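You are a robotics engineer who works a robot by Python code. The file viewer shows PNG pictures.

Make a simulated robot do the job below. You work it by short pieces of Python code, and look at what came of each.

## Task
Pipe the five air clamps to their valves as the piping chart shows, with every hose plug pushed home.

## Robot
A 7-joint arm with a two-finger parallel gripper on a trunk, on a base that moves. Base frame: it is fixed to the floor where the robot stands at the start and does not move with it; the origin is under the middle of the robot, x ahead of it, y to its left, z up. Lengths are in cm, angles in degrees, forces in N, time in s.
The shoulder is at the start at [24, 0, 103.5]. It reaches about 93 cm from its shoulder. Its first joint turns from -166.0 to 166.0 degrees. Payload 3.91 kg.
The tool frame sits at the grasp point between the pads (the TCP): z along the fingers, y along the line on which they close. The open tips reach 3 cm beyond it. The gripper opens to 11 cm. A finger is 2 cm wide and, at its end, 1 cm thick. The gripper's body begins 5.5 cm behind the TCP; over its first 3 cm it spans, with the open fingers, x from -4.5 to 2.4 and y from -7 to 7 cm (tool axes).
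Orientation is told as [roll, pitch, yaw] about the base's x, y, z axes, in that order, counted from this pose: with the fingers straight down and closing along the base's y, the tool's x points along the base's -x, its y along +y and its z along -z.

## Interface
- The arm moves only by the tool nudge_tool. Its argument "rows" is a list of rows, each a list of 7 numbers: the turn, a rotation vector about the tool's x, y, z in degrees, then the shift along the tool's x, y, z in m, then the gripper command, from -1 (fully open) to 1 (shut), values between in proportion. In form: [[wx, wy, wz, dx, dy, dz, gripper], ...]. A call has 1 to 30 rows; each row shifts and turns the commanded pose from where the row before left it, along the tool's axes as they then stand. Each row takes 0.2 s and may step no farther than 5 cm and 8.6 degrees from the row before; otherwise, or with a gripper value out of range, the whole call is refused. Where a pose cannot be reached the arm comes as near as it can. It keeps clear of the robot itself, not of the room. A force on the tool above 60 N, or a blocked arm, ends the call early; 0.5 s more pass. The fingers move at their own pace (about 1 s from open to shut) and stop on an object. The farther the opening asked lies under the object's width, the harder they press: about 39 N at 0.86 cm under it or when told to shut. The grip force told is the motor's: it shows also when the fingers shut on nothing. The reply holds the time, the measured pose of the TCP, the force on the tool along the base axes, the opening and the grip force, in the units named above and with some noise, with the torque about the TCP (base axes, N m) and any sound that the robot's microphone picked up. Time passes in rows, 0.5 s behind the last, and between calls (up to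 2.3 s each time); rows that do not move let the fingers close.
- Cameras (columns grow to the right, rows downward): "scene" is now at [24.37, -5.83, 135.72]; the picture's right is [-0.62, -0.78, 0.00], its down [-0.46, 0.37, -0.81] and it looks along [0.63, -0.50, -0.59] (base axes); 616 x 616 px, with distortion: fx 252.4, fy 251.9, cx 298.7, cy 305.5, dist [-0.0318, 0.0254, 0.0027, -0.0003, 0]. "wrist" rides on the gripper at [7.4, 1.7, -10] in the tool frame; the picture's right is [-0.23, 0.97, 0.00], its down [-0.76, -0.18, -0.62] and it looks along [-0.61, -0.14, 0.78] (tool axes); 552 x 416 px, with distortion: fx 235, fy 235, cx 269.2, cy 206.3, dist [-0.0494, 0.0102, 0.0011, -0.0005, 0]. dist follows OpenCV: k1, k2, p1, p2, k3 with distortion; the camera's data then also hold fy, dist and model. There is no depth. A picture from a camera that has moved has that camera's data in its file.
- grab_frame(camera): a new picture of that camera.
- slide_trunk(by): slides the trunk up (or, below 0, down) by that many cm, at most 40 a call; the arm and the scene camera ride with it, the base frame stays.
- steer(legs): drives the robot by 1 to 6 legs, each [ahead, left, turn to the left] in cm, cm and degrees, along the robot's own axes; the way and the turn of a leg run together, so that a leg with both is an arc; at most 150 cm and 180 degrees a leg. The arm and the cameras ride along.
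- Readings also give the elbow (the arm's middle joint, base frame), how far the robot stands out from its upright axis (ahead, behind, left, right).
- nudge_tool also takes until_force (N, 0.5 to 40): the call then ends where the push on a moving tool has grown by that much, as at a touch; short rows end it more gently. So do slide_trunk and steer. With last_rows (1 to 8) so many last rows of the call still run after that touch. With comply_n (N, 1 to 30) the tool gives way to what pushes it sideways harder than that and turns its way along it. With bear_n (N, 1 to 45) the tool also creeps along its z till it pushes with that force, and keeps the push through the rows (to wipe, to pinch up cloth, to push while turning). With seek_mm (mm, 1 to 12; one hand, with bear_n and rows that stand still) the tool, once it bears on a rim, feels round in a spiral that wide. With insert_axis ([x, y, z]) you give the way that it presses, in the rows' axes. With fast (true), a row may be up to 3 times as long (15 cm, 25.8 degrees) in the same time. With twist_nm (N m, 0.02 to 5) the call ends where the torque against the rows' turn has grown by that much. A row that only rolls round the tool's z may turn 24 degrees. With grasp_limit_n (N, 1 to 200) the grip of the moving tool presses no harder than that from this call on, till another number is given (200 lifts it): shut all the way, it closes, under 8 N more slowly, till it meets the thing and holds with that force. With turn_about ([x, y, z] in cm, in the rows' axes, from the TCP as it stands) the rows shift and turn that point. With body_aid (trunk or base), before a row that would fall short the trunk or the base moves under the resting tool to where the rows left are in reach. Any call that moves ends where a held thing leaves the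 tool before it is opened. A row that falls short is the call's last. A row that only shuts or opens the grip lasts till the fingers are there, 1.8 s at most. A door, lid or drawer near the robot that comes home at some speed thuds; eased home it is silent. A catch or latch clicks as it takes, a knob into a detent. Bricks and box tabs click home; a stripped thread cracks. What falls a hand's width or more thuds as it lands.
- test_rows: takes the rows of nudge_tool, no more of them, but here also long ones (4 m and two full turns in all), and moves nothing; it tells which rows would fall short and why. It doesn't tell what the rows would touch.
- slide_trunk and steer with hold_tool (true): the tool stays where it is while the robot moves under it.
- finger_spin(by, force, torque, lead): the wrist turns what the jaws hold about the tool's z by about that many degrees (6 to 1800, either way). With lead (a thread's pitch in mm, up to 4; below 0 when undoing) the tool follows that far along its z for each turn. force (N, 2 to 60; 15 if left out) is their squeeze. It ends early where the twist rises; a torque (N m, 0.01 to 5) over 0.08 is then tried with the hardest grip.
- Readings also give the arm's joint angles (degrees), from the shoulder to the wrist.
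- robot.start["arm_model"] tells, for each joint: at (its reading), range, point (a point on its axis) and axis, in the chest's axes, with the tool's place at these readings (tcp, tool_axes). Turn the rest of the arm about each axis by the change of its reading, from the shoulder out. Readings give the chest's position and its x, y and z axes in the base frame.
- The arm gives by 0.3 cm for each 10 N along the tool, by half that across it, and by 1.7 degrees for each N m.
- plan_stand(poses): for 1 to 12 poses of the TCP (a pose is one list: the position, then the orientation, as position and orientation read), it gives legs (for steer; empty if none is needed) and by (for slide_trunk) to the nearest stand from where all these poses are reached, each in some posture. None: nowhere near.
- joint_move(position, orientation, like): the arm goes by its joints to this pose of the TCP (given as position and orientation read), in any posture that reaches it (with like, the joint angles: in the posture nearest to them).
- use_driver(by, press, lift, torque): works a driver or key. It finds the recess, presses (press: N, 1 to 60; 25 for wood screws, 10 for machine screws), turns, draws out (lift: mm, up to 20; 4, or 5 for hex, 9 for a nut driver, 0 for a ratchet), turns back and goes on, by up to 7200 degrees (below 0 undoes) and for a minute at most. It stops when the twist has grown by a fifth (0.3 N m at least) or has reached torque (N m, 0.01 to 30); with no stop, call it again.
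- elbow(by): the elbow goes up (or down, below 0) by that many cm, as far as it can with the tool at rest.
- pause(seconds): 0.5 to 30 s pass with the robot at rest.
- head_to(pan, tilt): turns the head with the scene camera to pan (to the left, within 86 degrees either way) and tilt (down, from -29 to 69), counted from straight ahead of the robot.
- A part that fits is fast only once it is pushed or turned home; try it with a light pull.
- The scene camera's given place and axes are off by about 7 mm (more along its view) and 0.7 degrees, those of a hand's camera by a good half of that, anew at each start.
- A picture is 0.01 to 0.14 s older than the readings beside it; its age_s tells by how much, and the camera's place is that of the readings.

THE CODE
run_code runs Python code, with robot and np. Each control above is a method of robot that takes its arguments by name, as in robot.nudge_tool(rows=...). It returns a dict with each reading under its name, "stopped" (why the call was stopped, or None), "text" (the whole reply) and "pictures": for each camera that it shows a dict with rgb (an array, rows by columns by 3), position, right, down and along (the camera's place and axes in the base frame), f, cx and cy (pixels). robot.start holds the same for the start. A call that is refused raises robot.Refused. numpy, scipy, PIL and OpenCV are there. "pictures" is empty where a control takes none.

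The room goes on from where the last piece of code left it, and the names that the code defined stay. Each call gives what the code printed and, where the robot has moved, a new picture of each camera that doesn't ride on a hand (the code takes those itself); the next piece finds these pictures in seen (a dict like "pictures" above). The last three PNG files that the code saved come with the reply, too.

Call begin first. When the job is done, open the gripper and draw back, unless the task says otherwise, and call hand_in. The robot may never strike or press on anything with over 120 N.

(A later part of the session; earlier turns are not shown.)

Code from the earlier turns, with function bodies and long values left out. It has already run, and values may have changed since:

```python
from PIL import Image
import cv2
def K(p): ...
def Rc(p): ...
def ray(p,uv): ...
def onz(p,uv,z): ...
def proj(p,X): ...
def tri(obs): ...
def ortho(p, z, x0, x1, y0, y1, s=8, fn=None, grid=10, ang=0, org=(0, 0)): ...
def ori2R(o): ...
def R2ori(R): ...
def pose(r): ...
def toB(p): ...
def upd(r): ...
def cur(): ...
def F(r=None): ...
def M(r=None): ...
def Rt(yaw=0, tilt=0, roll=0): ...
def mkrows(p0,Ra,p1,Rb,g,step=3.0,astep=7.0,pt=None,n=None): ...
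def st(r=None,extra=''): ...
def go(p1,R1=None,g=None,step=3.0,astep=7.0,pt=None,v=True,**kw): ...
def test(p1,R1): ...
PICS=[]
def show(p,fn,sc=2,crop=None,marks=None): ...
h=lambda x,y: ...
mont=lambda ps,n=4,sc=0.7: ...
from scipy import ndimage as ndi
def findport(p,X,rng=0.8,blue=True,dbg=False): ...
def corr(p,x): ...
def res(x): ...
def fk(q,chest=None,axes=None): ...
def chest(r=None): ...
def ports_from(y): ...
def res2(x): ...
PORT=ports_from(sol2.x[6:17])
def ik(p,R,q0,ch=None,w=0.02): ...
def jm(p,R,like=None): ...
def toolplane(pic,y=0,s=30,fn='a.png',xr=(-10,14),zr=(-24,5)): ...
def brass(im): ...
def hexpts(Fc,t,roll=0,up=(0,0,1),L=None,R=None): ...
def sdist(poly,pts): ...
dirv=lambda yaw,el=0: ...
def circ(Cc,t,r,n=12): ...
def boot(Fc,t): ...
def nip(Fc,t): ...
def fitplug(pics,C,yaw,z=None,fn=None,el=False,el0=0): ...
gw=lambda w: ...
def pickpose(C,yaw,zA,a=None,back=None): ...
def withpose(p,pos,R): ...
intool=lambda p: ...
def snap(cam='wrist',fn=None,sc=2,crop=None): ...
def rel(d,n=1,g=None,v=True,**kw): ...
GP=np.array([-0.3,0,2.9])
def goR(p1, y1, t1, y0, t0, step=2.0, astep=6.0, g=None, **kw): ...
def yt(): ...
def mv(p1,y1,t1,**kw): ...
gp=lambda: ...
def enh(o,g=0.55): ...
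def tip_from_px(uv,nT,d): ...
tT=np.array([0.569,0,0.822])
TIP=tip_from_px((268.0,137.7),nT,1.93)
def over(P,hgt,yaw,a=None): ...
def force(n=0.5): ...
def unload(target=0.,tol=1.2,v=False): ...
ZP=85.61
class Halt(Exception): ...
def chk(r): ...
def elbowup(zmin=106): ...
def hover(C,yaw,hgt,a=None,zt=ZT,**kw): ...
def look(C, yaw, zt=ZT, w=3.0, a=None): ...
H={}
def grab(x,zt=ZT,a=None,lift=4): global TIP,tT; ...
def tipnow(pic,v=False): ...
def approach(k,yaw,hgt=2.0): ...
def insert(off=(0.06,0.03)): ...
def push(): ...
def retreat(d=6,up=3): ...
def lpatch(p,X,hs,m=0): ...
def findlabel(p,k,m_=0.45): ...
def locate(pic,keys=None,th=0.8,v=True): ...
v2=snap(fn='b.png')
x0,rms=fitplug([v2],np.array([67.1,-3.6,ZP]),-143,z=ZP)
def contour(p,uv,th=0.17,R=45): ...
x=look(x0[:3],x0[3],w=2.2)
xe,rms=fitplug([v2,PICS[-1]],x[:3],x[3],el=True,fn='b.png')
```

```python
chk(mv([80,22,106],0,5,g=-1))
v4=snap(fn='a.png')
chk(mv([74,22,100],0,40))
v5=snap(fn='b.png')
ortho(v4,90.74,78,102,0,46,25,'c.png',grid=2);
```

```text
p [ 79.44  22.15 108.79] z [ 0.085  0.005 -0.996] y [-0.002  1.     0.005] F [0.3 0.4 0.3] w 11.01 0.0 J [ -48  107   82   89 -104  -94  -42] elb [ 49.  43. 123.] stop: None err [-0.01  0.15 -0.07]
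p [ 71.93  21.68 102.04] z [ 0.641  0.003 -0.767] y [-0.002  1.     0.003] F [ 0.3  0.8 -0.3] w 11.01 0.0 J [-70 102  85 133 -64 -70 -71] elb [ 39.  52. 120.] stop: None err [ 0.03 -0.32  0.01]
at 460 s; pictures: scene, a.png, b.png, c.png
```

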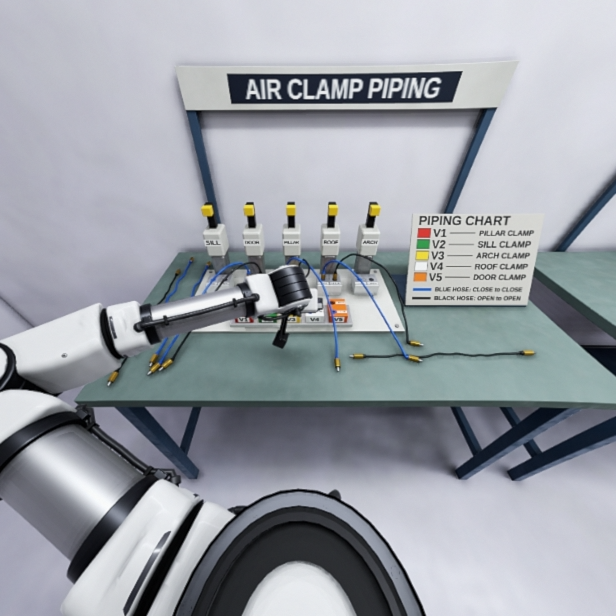

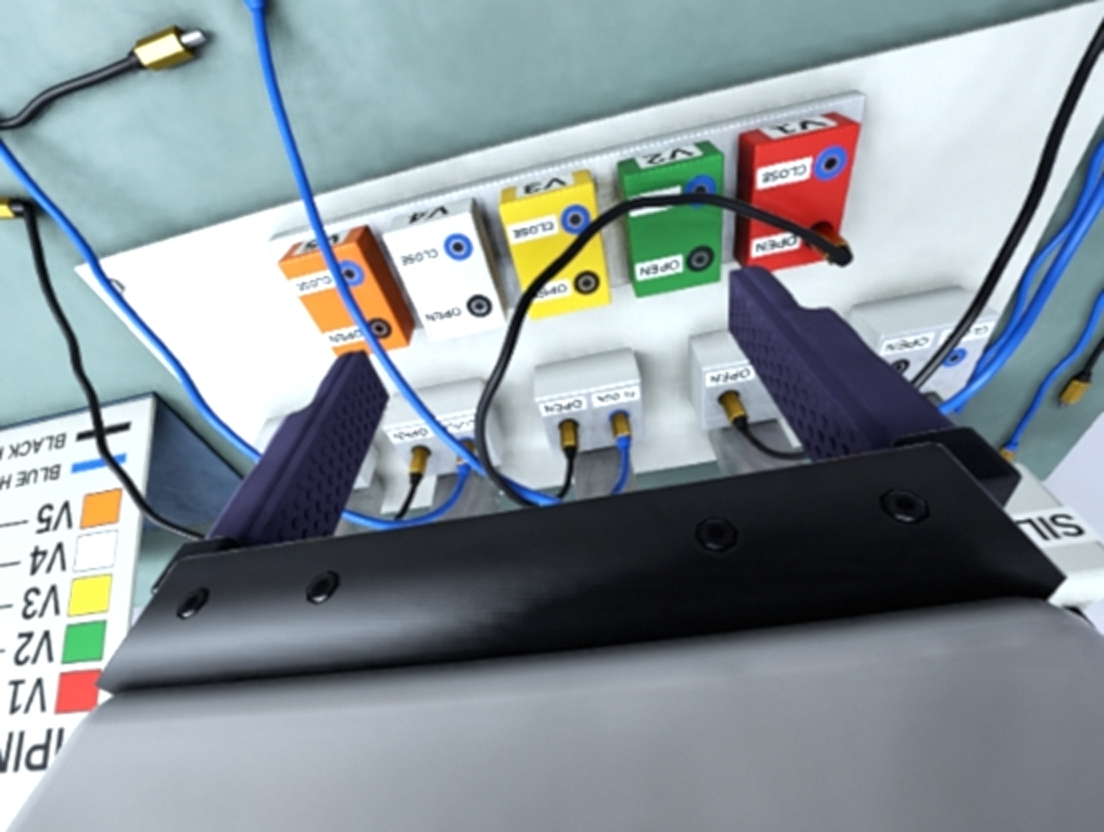

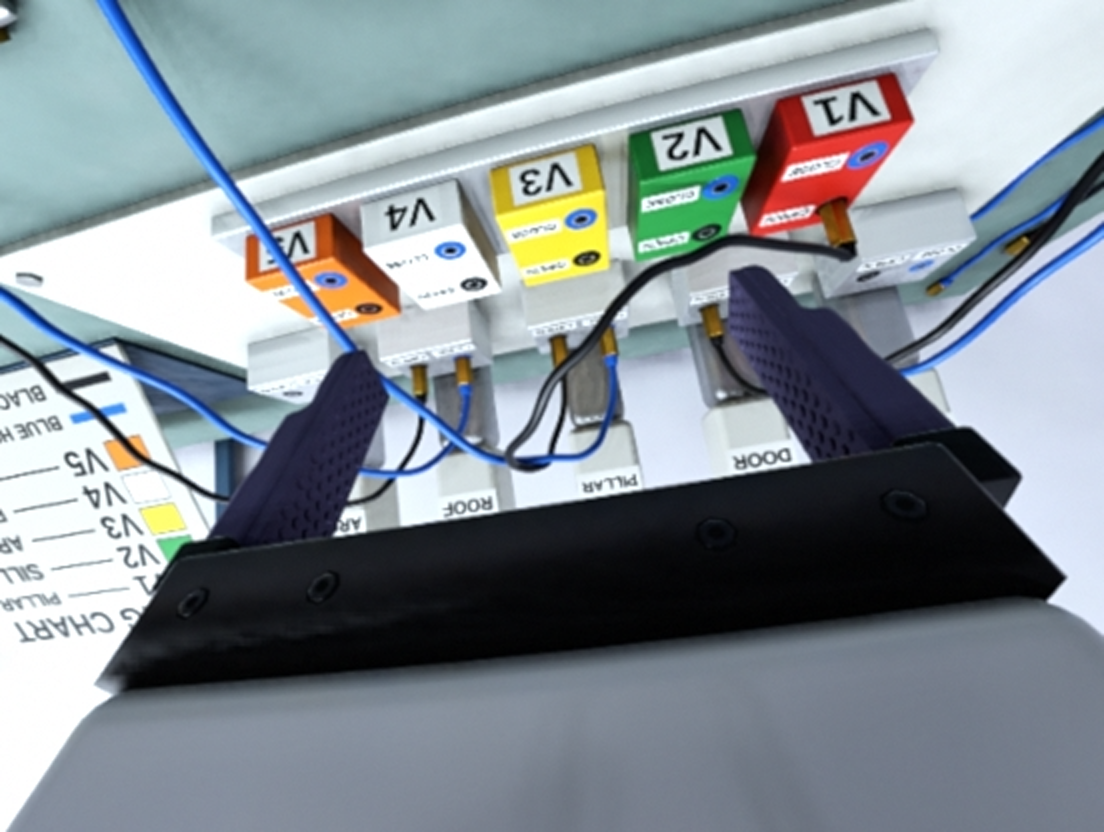

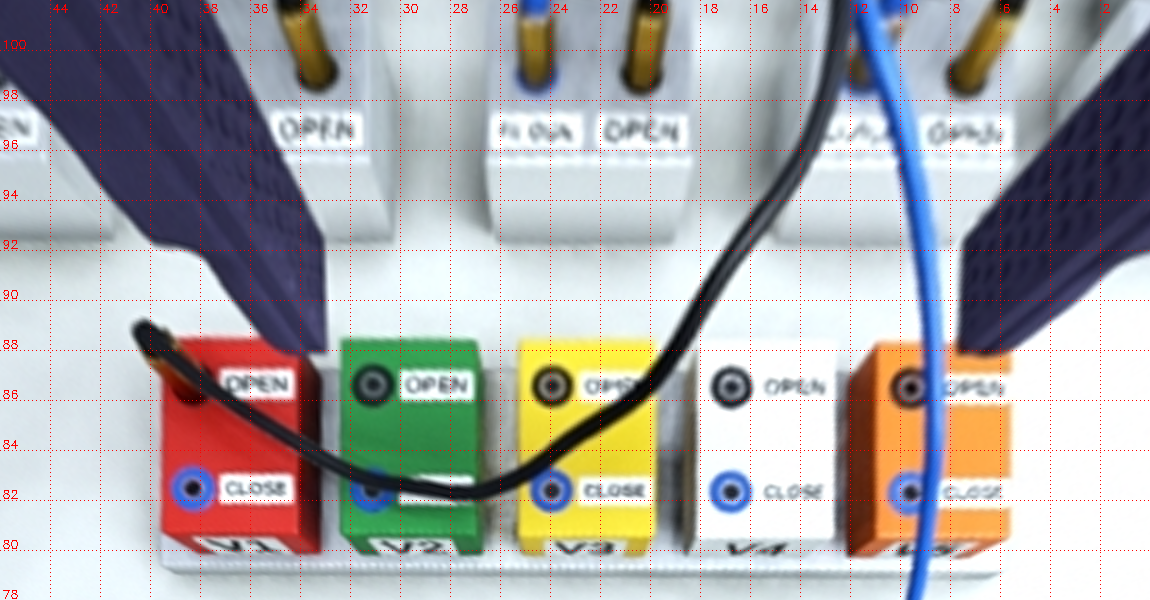

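```python
def curve3(pa,la,pb,lb):
    # la: points in picture a, lb: polyline in picture b (both in doubled pixels)
    lb=np.array(lb,float);s=np.r_[0,np.cumsum(np.linalg.norm(np.diff(lb,axis=0),axis=1))];ss=np.linspace(0,s[-1],150)
    L=np.c_[np.interp(ss,s,lb[:,0]),np.interp(ss,s,lb[:,1])]
    for a in la:
        best=min((tri([(pa,h(*a)),(pb,h(*b))]) for b in L),key=lambda t:np.abs(t[1]).sum())
        print(a,best[0].round(1),np.abs(best[1]).sum().round(1))
curve3(v4,[(780,225),(700,199),(640,201),(575,250),(520,315),(495,385),(480,440)],v5,[(852,251),(790,247),(730,241),(700,251),(645,278),(605,322),(575,358),(548,385),(532,430),(512,452),(520,466)])
```

```text
(780, 225) [83.8 34.4 94.1] 0.5
(700, 199) [81.5 30.3 94.1] 0.7
(640, 201) [80.5 27.1 95.2] 0.8
(575, 250) [81.3 23.6 97.2] 0.6
(520, 315) [83.  20.6 98.9] 0.2
(495, 385) [ 85.3  18.7 100.9] 0.0
(480, 440) [ 88.3  17.  101.3] 0.5
at 460 s; pictures: none, as the robot has not moved
```

```python
chk(mv([73,28,99],0,10,g=0.95))
chk(mv([76,28,92.2],0,10,until_force=5))
chk(mv([85,28,92.2],0,10,until_force=4));w1=snap()
chk(mv([92.5,28,92.2],0,10,until_force=4));w2=snap()
chk(mv([84,28,92.5],0,10,until_force=4));w3=snap()
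chk(mv([76,28,108],0,10,until_force=5));w4=snap()
Image.fromarray(mont([w['rgb'] for w in(w1,w2,w3,w4)],2,1.3)).save('a.png')
```

```text
p [ 72.08  28.13 101.93] z [ 0.177 -0.003 -0.984] y [ 0.001  1.    -0.003] F [-0.9  0.1  0.5] w 0.21 0.1 J [-68 104  85 112 -97 -82 -45] elb [ 40.  51. 122.] stop: None err [-0.12  0.13  0.13]
p [75.21 28.07 94.89] z [ 0.174  0.003 -0.985] y [0.001 1.    0.003] F [-0.6  0.1 -0.3] w 0.21 0.0 J [-63 100  93 107 -91 -77 -45] elb [ 43.  50. 118.] stop: None err [ 0.01  0.07 -0.11]
p [84.2  27.93 94.98] z [ 0.174 -0.005 -0.985] y [ 0.001  1.    -0.005] F [-0.2 -0.8  0.2] w 0.2 0.1 J [-51  97  94  87 -92 -79 -36] elb [ 49.  46. 117.] stop: None err [-0.01 -0.07 -0.02]
p [91.63 28.05 94.92] z [ 0.17   0.002 -0.985] y [-0.004  1.     0.002] F [-1.5  1.8 -0.3] w 0.21 0.6 J [-39  95  94  64 -92 -80 -26] elb [ 54.  40. 116.] stop: None err [-0.07  0.05 -0.08]
p [83.2  28.13 95.35] z [ 0.172  0.003 -0.985] y [-0.001  1.     0.003] F [-0.9 -0.2 -1.1] w 0.23 0.0 J [-52  96  93  89 -90 -80 -37] elb [ 48.  46. 117.] stop: None err [-0.    0.13  0.05]
p [ 75.12  28.07 110.77] z [ 0.174 -0.007 -0.985] y [-0.001  1.    -0.007] F [ 0.4  0.6 -0.4] w 0.23 0.0 J [ -63  109   78  100 -104  -90  -40] elb [ 42.  49. 125.] stop: None err [-0.08  0.07 -0.03]
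at 484 s; pictures: scene, a.png
```

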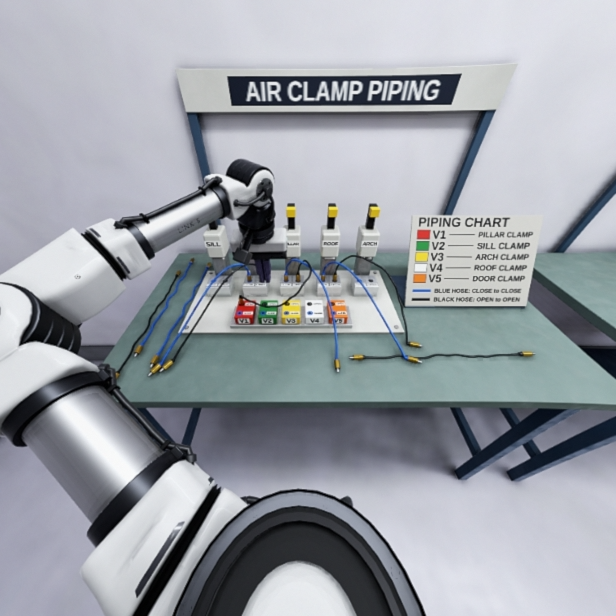

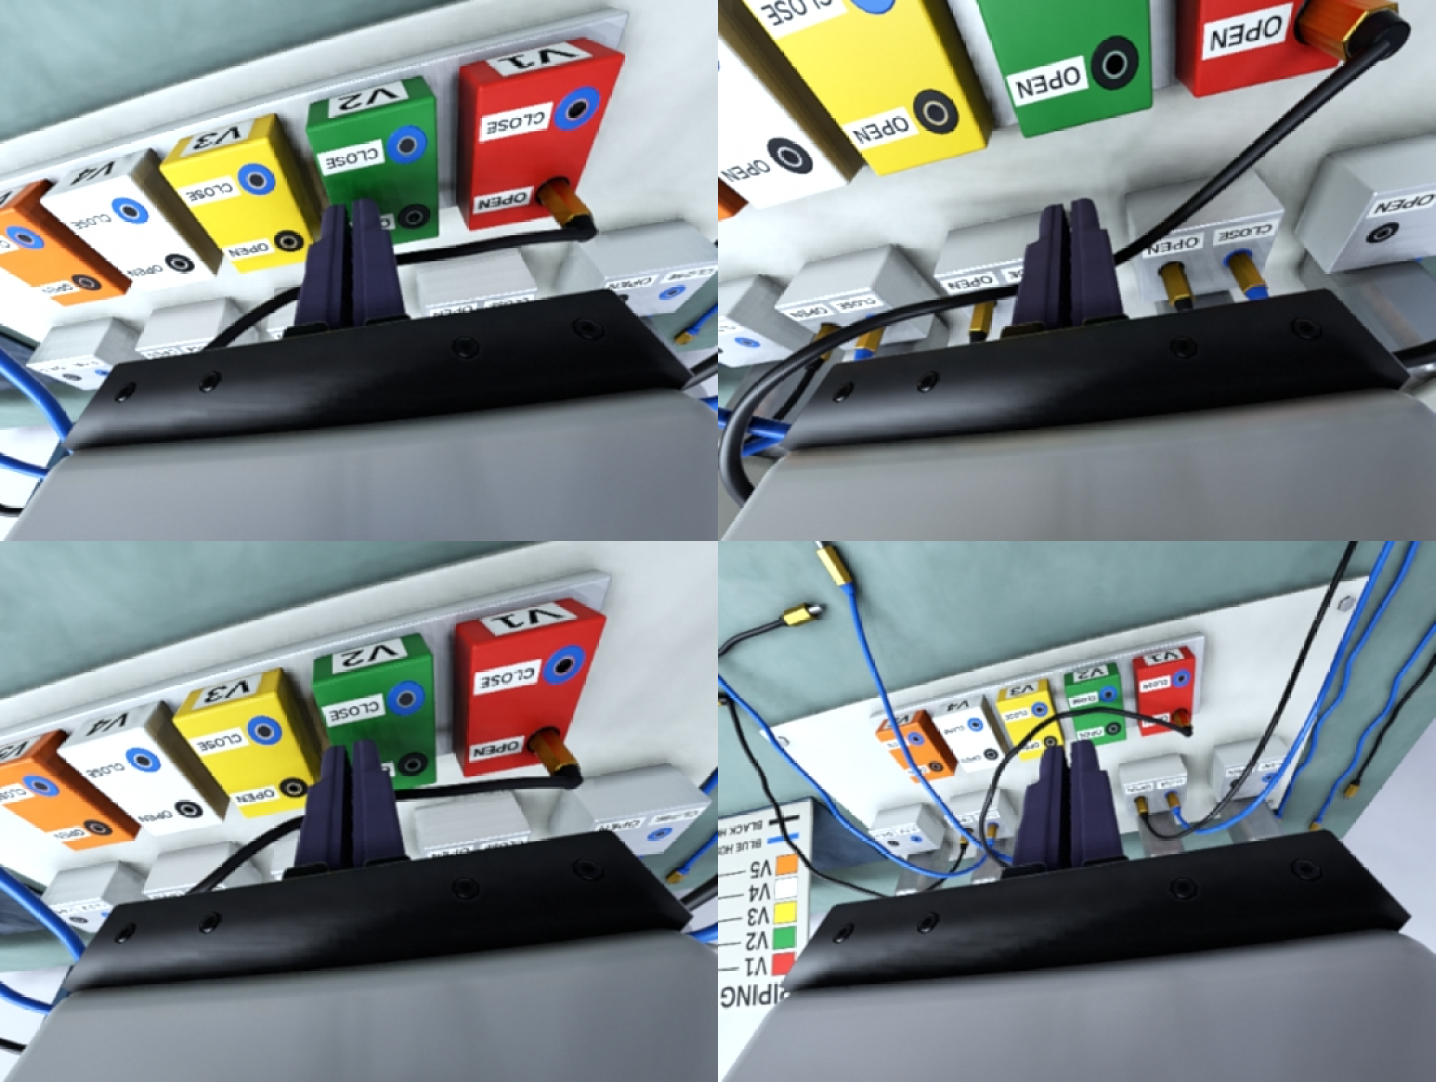

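```python
def vapproach(k,yaw=0,hgt=0.8,back=7):
    P=PORT[k];p_,R_=over(P,hgt,yaw);tl=np.degrees(np.arctan2(tT[0],tT[2]));a=dirv(yaw)
    d0=max(back,(P[0]-75.5))
    chk(mv(p_+R_@GP-d0*a+[0,0,5],yaw,tl,until_force=8));elbowup();chk(go(p_-d0*a,R_,step=1,until_force=6,v=False))
    chk(go(p_,R_,step=0.7,until_force=7,v=False));st()
    b=snap();e=tipnow(b,True)-P;print('tip',e);H.update(k=k,yaw=yaw,hov=b,e=e)
    Image.fromarray(np.hstack([enh(show(q,None,6,(225,95,325,235),proj(intool(q),TIP)),.7) for q in(H['g2'],b)])).save('b.png');show(b,'a.png')
x0,rms=fitplug([v2],np.array([67.2,9.7,ZP]),180,z=ZP);print(x0,rms)
chk(mv([66,12,104],0,-20,g=gw(3)))
x=look(x0[:3],x0[3],w=3.0)
snap(fn='a.png');
```

```text
[ 67.042   9.636  85.61  180.472  -5.998   0.229   0.   ] 0.17
p [ 66.76  11.97 106.79] z [-0.337  0.007 -0.941] y [0.002 1.    0.007] F [-0.9  0.3 -0.9] w 3.0 0.1 J [ -42  108   85   99 -126 -102  -60] elb [ 51.  40. 124.] stop: None err [ 0.05 -0.03 -0.04]
p [68.97  9.64 94.87] z [-0.708 -0.005 -0.706] y [-0.004  1.    -0.004] F [-0.2 -0.6 -0.9] w 3.0 0.1 J [ -28   96  102   78 -133 -110  -52] elb [ 57.  34. 115.] stop: None err [ 0.02 -0.01  0.04]
fit1 [ 67.124   9.619  85.61  179.349   1.356   0.288  -0.   ] 0.24
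p [68.99  9.53 90.15] z [-0.71  -0.001 -0.705] y [ 0.001  1.    -0.002] F [-0.4 -0.5  1. ] w 3.0 0.1 J [ -27   91  104   76 -128 -107  -49] elb [ 58.  33. 112.] stop: None err [-0.05 -0.07 -0.18]
fit2 [ 67.065   9.66   85.61  180.058   2.229   0.34   -0.   ] 0.3
at 489 s; pictures: scene, a.png
```

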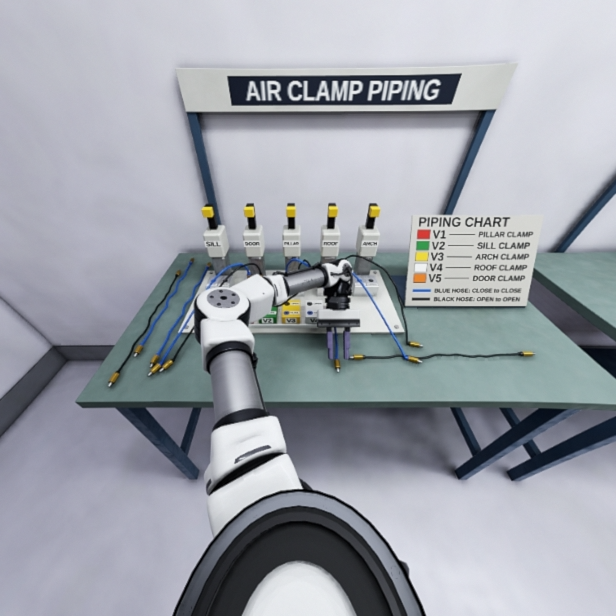

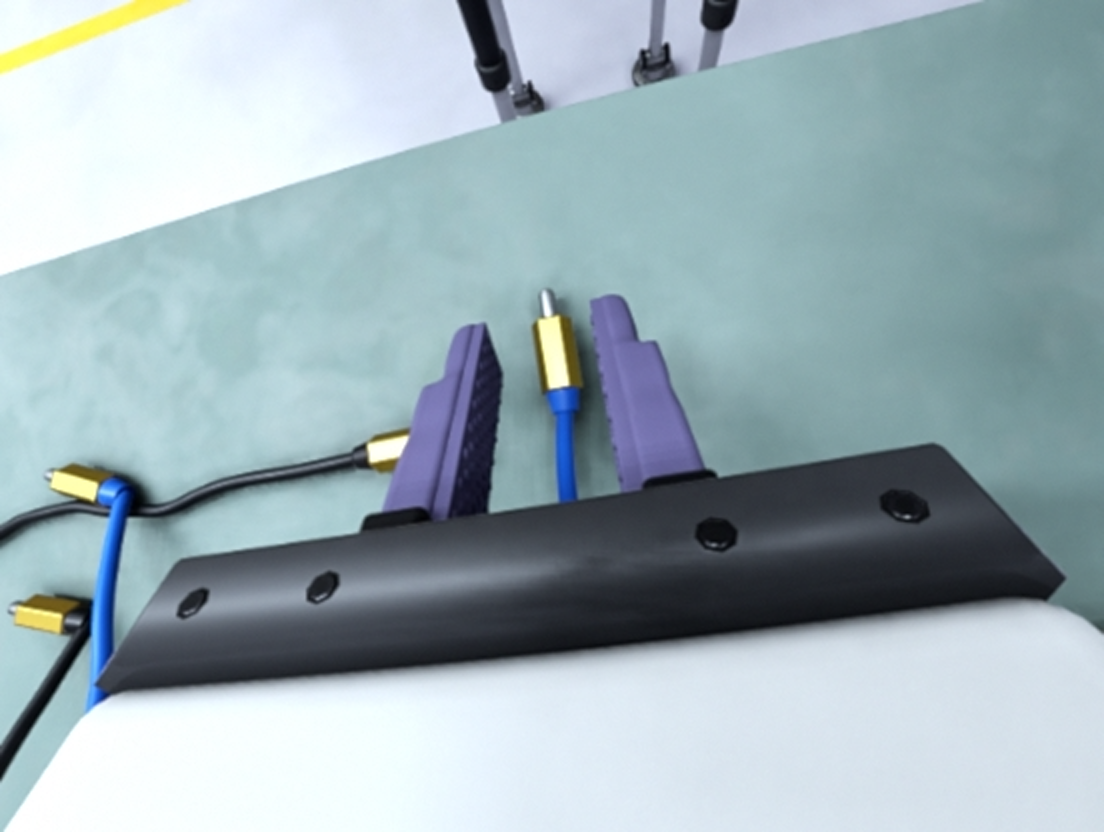

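```python
grab(x)
chk(mv([67,14,97],0,-10,until_force=8));chk(mv([67,28,99],0,30,until_force=8));chk(mv([70,38,99],0,45,until_force=8))
sc=snap('scene','c.png',4,(130,220,450,400))
vapproach('V1b')
```

```text
touch A [67.661  9.598 85.042] True
in tool [ 0.735 -0.023  3.854] [0.712 0.014 0.702] roll 2.0 0.32
p [68.86  9.76 91.88] z [-0.702  0.006 -0.712] y [0.003 1.    0.006] F [ 0.7 -0.2  0.1] w 1.33 39.4 J [ -28   92  102   77 -128 -109  -51] elb [ 57.  34. 113.] stop: None 
p [67.41 14.   99.89] z [-0.177 -0.003 -0.984] y [ 0.003  1.    -0.003] F [ 0.2 -0.1 -1. ] w 1.33 39.2 J [ -47  107   91  108 -114  -89  -59] elb [ 50.  43. 123.] stop: None err [ 0.2   0.   -0.02]
p [ 65.11  28.08 101.31] z [ 0.505 -0.003 -0.863] y [ 0.003  1.    -0.002] F [-0.4 -1.   0.1] w 1.33 39.0 J [-85 105  84 138 -79 -66 -60] elb [ 30.  54. 122.] stop: None err [-0.18  0.08 -0.05]
p [ 67.76  37.92 100.85] z [ 0.703 -0.002 -0.711] y [ 0.001  1.    -0.002] F [-0.6  0.2 -0.6] w 1.33 38.4 J [-98  97  89 134 -64 -52 -48] elb [ 22.  56. 117.] stop: None err [ 0.03 -0.08  0.01]
p [ 73.23  38.19 101.08] z [ 0.712  0.005 -0.702] y [-0.001  1.     0.006] F [ 0.6 -0.2 -0.5] w 1.33 38.9 J [-90  97  89 126 -64 -52 -47] elb [ 27.  56. 117.] stop: None err [0.06 0.01 0.09]
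p [80.15 38.35 96.05] z [ 0.711 -0.001 -0.703] y [-0.001  1.    -0.001] F [ 0.4 -0.1 -0.4] w 1.33 38.7 J [-80  91  96 113 -57 -49 -47] elb [ 34.  55. 114.] stop: None 
locate V1b:0.90 C1k:0.83 V2b:0.89 V2k:0.81 V3k:0.87 LV1b:0.84 LV2b:0.80 d [ 0.14 -0.07  0.01] [-0.07 -0.08  0.02] maxres 0.3
tip [0.113 0.093 0.864]
at 518 s; pictures: scene, c.png, b.png, a.png
```

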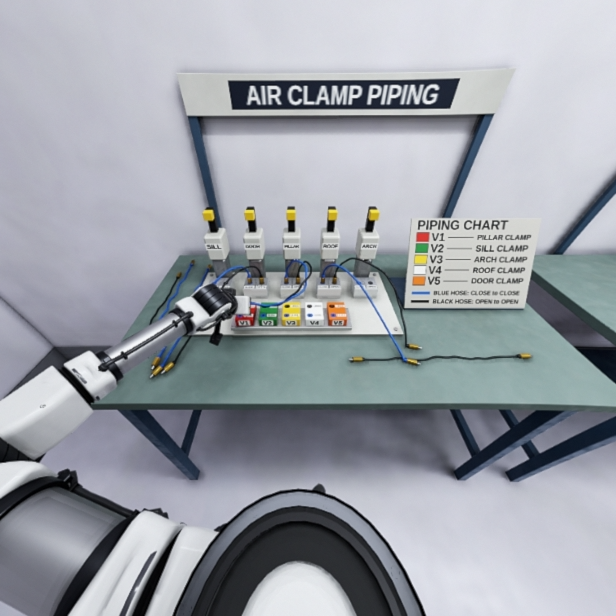

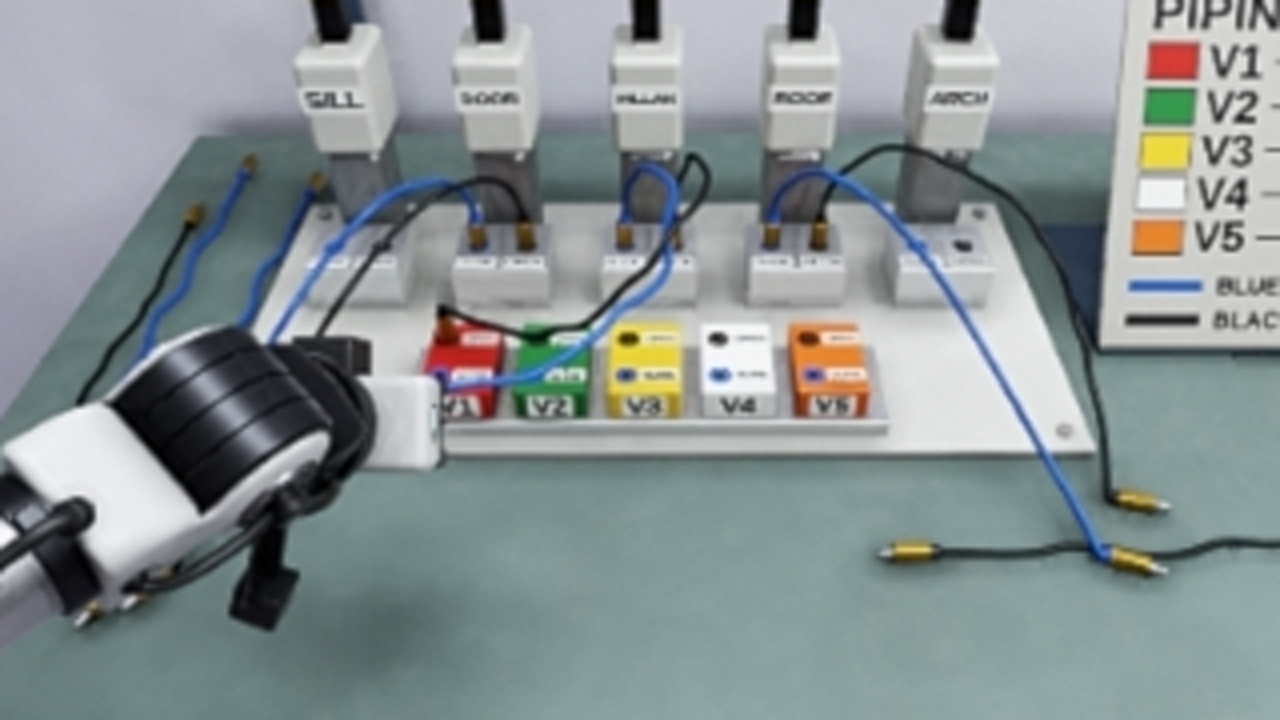

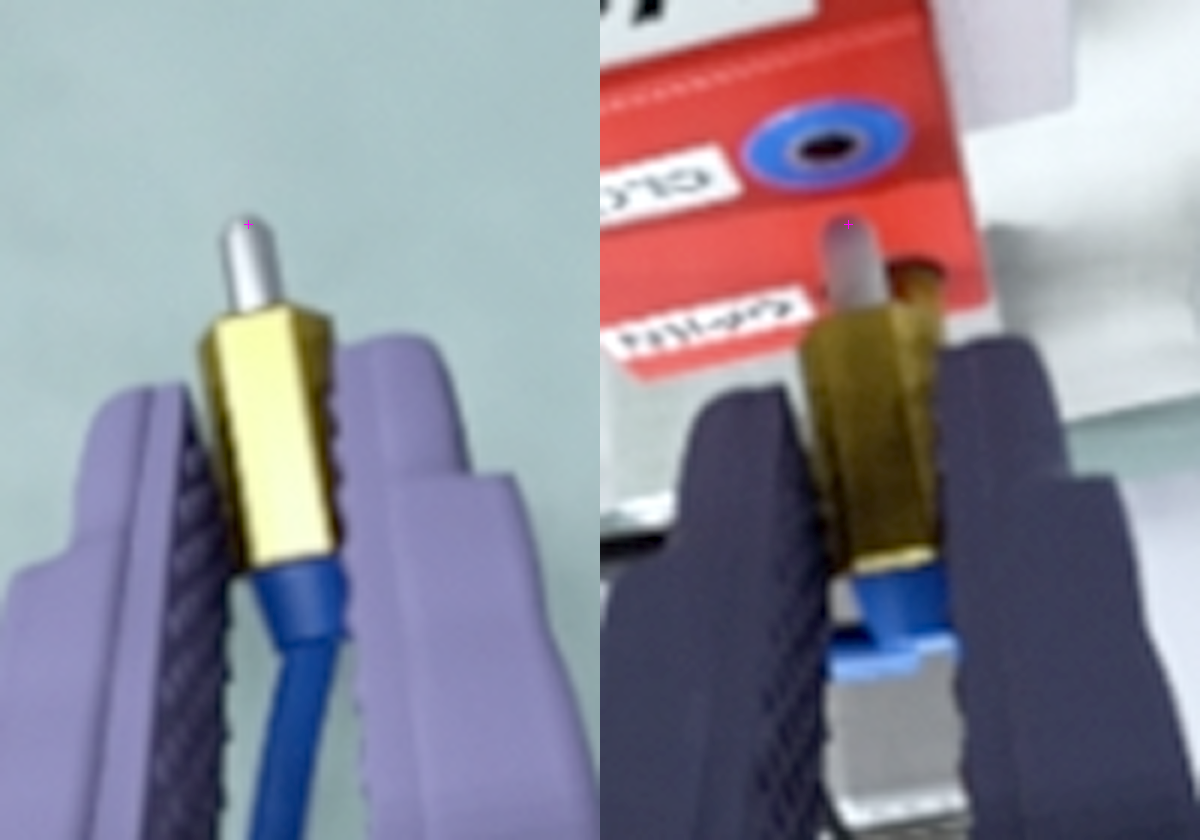

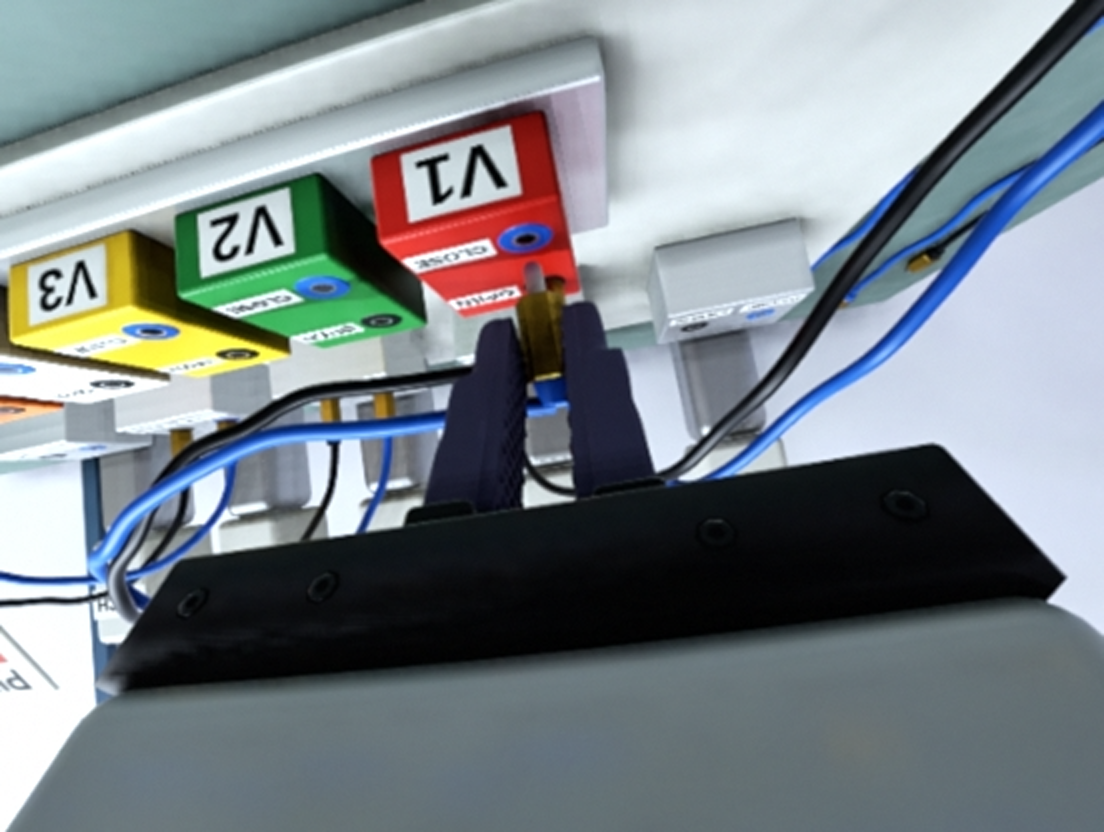

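```python
insert(off=(0.06,0.03));retreat();
chk(mv([72,28,108],0,10,until_force=8))
v3=snap(fn='a.png')
sc=snap('scene','c.png',4,(130,220,450,400))
```

```text
at mouth [-0.02  -0.054  0.372]
at mouth [-0.029  0.049  0.357]
first touch [-0.108  0.122 -0.444] [ 0.37   0.351 -0.8  ]
  push [ 0.3 -0.1  6.6] -0.78
  push [-0.7  0.2 13.8] -0.83
HEARD snap
  push [-0.   0.2 11.7] -1.27
  push [ 0.2  0.6 17.3] -1.27
pushed [-0.022  0.093 -1.191]
pull [-0.878 -0.671 -3.8  ] [ 0.021  0.058 -1.301]
p [71.45 38.22 97.65] z [ 0.712  0.001 -0.702] y [-0.002  1.    -0.001] F [1.1 0.6 0.1] w 2.82 0.0 J [-93  90  94 128 -55 -52 -48] elb [ 26.  56. 114.] stop: None 
p [ 71.32  27.89 110.83] z [ 0.175 -0.003 -0.984] y [-0.001  1.    -0.003] F [ 0.3 -0.1  0.4] w 2.82 0.0 J [ -68  108   78  110 -104  -87  -44] elb [ 40.  51. 127.] stop: None err [ 0.11 -0.11  0.03]
at 547 s; pictures: scene, b.png, a.png, c.png
```

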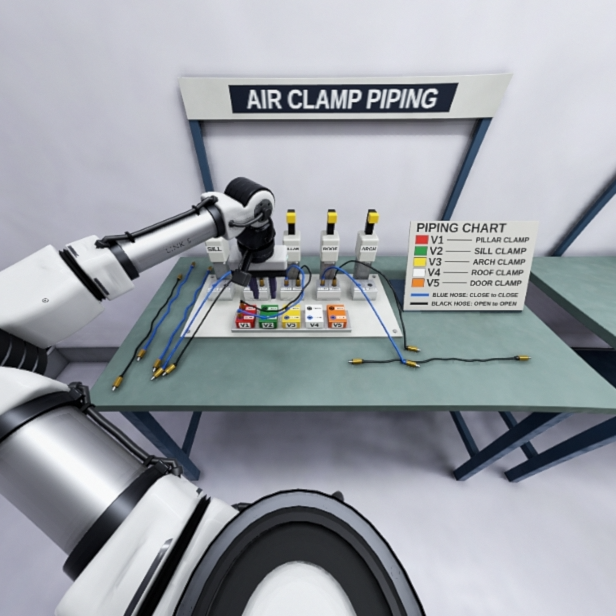

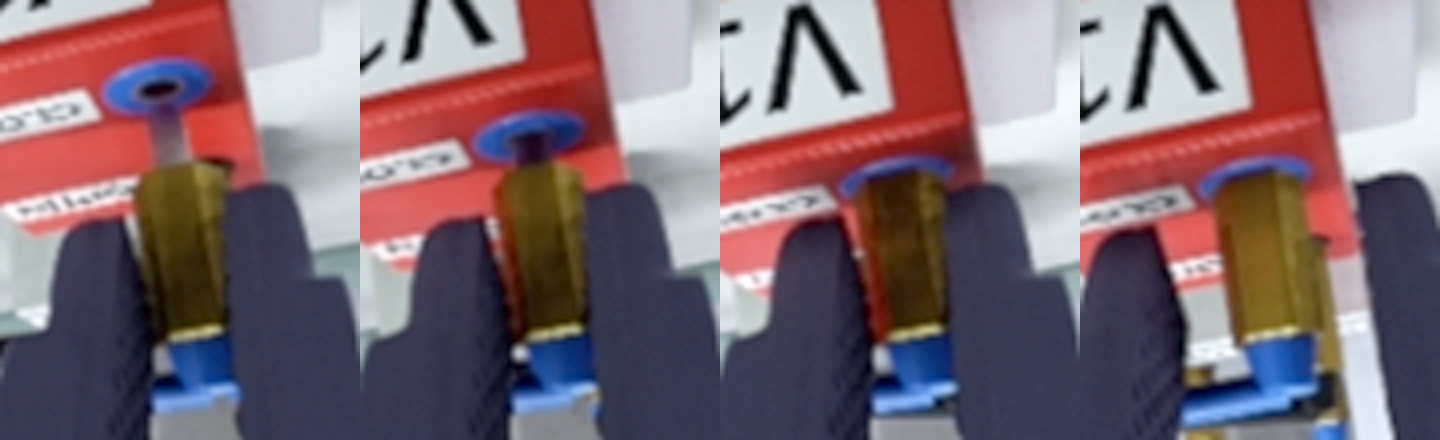

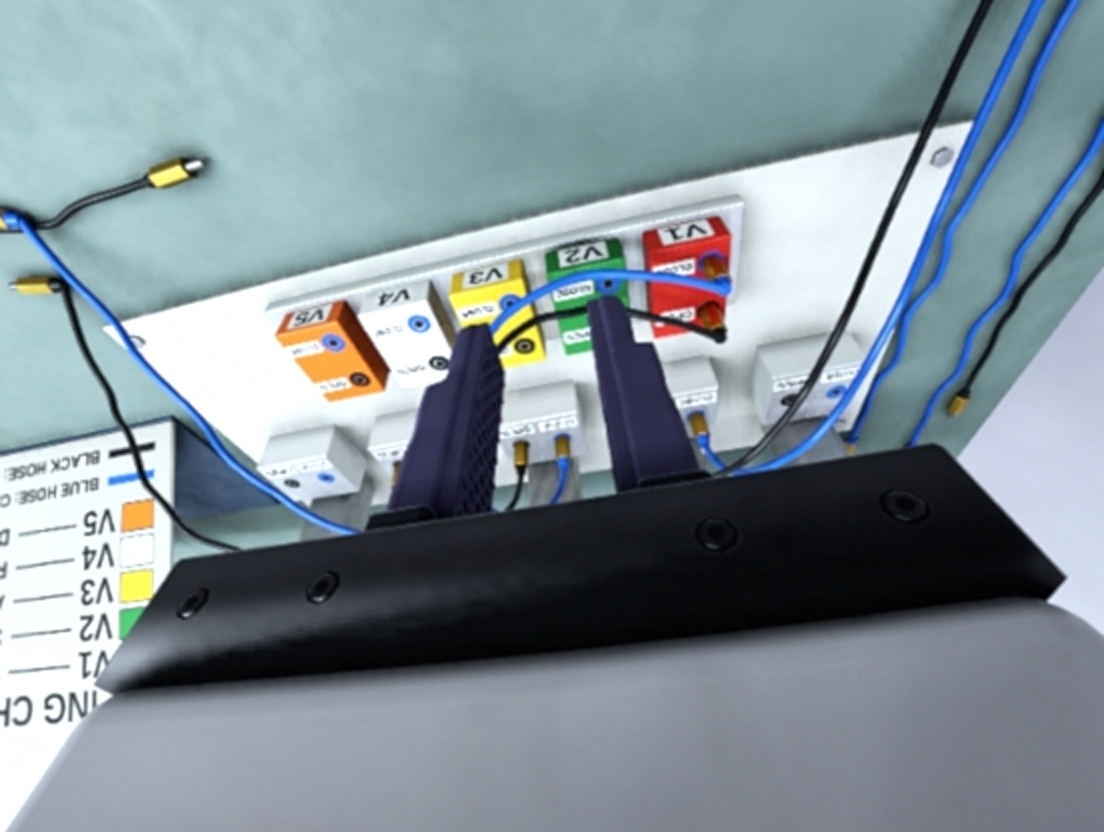

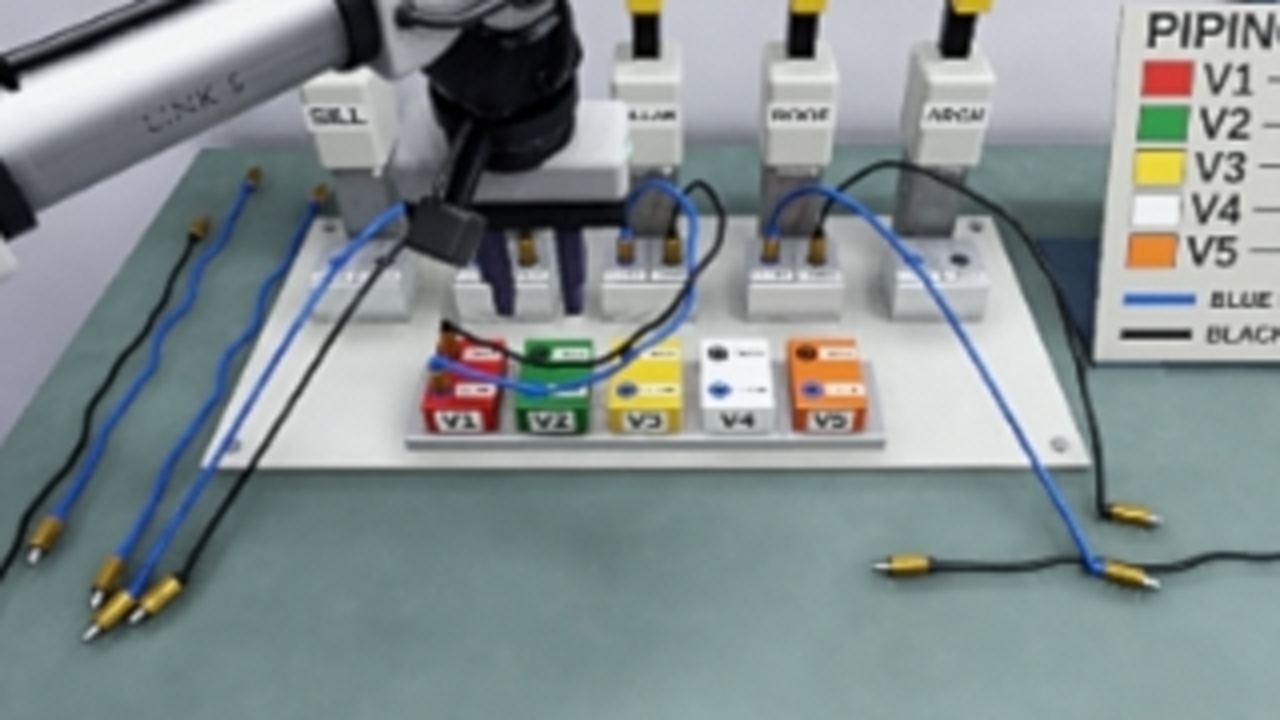

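```python
chk(mv([68,-10,108],60,-20,until_force=8))
p1=snap();x0,rms=fitplug([p1],np.array([73.6,-14.4,ZP]),-103,z=ZP);print(x0,rms)
x=look(x0[:3],x0[3],w=2.4)
snap(fn='a.png');
```

```text
p [ 68.06  -9.37 110.8 ] z [-0.174 -0.289 -0.941] y [-0.863  0.505  0.005] F [-0.7  0.  -0.6] w 2.82 0.1 J [ -21  108   85   91 -123  -82 -131] elb [ 57.  29. 126.] stop: None err [-0.29  0.01 -0.03]
[  73.715  -13.863   85.61  -103.696    0.44     0.021   -0.   ] 0.14
p [ 74.26 -11.83  94.78] z [-0.169 -0.688 -0.706] y [-0.971  0.238  0.001] F [ 0.1  0.4 -0.7] w 2.44 0.0 J [ -25   85   91   88 -119  -57 -128] elb [ 58.  32. 110.] stop: None err [ 0.09  0.17 -0.05]
fit1 [  73.631  -13.754   85.61  -104.059    0.342    0.014   -0.   ] 0.17
p [ 74.03 -12.03  90.41] z [-0.17  -0.686 -0.707] y [-0.971  0.24   0.001] F [-0.5 -0.5 -0.3] w 2.44 0.0 J [ -25   81   93   87 -116  -55 -126] elb [ 58.  32. 107.] stop: None err [-0.07 -0.14  0.08]
fit2 [  73.623  -13.881   85.61  -103.573    1.796    0.251   -0.   ] 0.22
at 566 s; pictures: scene, a.png
```

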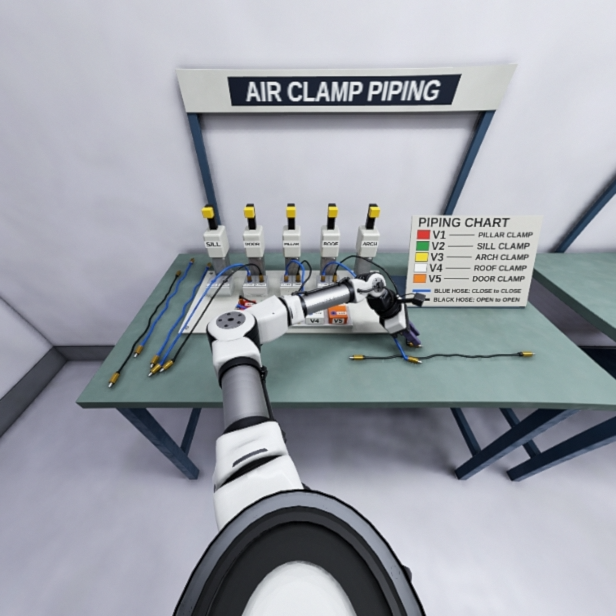

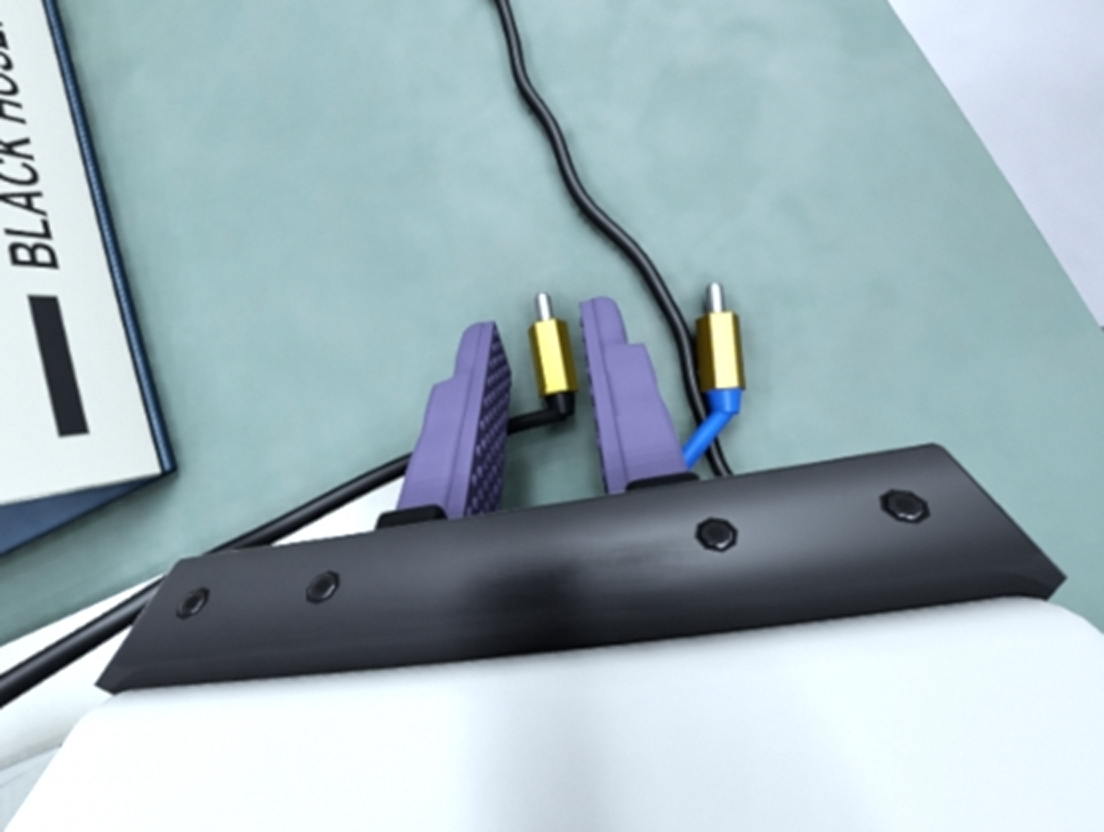

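```python
grab(x)
Image.open('b.png').save('c.png')
chk(mv([71,-8,99],60,-10,until_force=8));chk(mv([68,8,100],20,30,until_force=8));chk(mv([70,16,99],0,45,until_force=8))
vapproach('V4k')
```

```text
touch A [ 73.701 -13.503  84.962] True
in tool [ 0.669 -0.011  3.807] [ 0.707 -0.035  0.707] roll 2.0 0.24
p [ 73.97 -12.    91.84] z [-0.165 -0.688 -0.707] y [-0.972  0.236 -0.002] F [ 0.1 -0.2  0. ] w 1.32 39.3 J [ -25   82   91   88 -116  -57 -128] elb [ 58.  32. 108.] stop: None 
p [ 71.23  -7.72 101.94] z [-0.092 -0.151 -0.984] y [-0.865  0.502  0.003] F [-0.5 -1.  -0.3] w 1.32 39.3 J [ -19  105   92   90 -113  -82 -130] elb [ 58.  28. 122.] stop: None err [0.13 0.1  0.03]
p [ 66.26   7.41 102.23] z [ 0.47   0.169 -0.866] y [-0.346  0.938 -0.005] F [ 0.3  0.1 -0.1] w 1.32 38.9 J [ -40  109   87  129  -78  -91 -111] elb [ 52.  39. 125.] stop: None err [-0.13 -0.01 -0.13]
p [ 67.82  16.   100.89] z [ 0.711  0.004 -0.703] y [-0.002  1.     0.004] F [-0.7  0.  -0.7] w 1.32 38.9 J [-63 103  90 143 -52 -75 -89] elb [ 43.  50. 121.] stop: None err [ 0.08 -0.    0.05]
p [ 73.18  16.68 100.88] z [ 0.705  0.004 -0.71 ] y [-0.002  1.     0.004] F [ 0.2  0.6 -0.6] w 1.32 39.0 J [-61 103  91 133 -54 -71 -83] elb [ 44.  49. 121.] stop: None err [-0.1   0.09 -0.05]
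p [84.12 16.74 96.13] z [ 0.711 -0.003 -0.703] y [ 0.002  1.    -0.002] F [ 0.4 -0.7 -0.5] w 1.32 38.9 J [-51  98  98 112 -50 -62 -76] elb [ 49.  46. 117.] stop: None 
locate V3b:0.88 V3k:0.81 V4b:0.94 V4k:0.91 V5b:0.90 V5k:0.88 LV2k:0.92 LV3b:0.92 LV3k:0.93 LV4b:0.90 LV4k:0.89 LV5b:0.88 LV5k:0.87 d [ 0.2  -0.05 -0.03] [ 0.02 -0.   -0.1 ] maxres 0.2
tip [0.091 0.081 0.98 ]
at 597 s; pictures: scene, c.png, b.png, a.png
```

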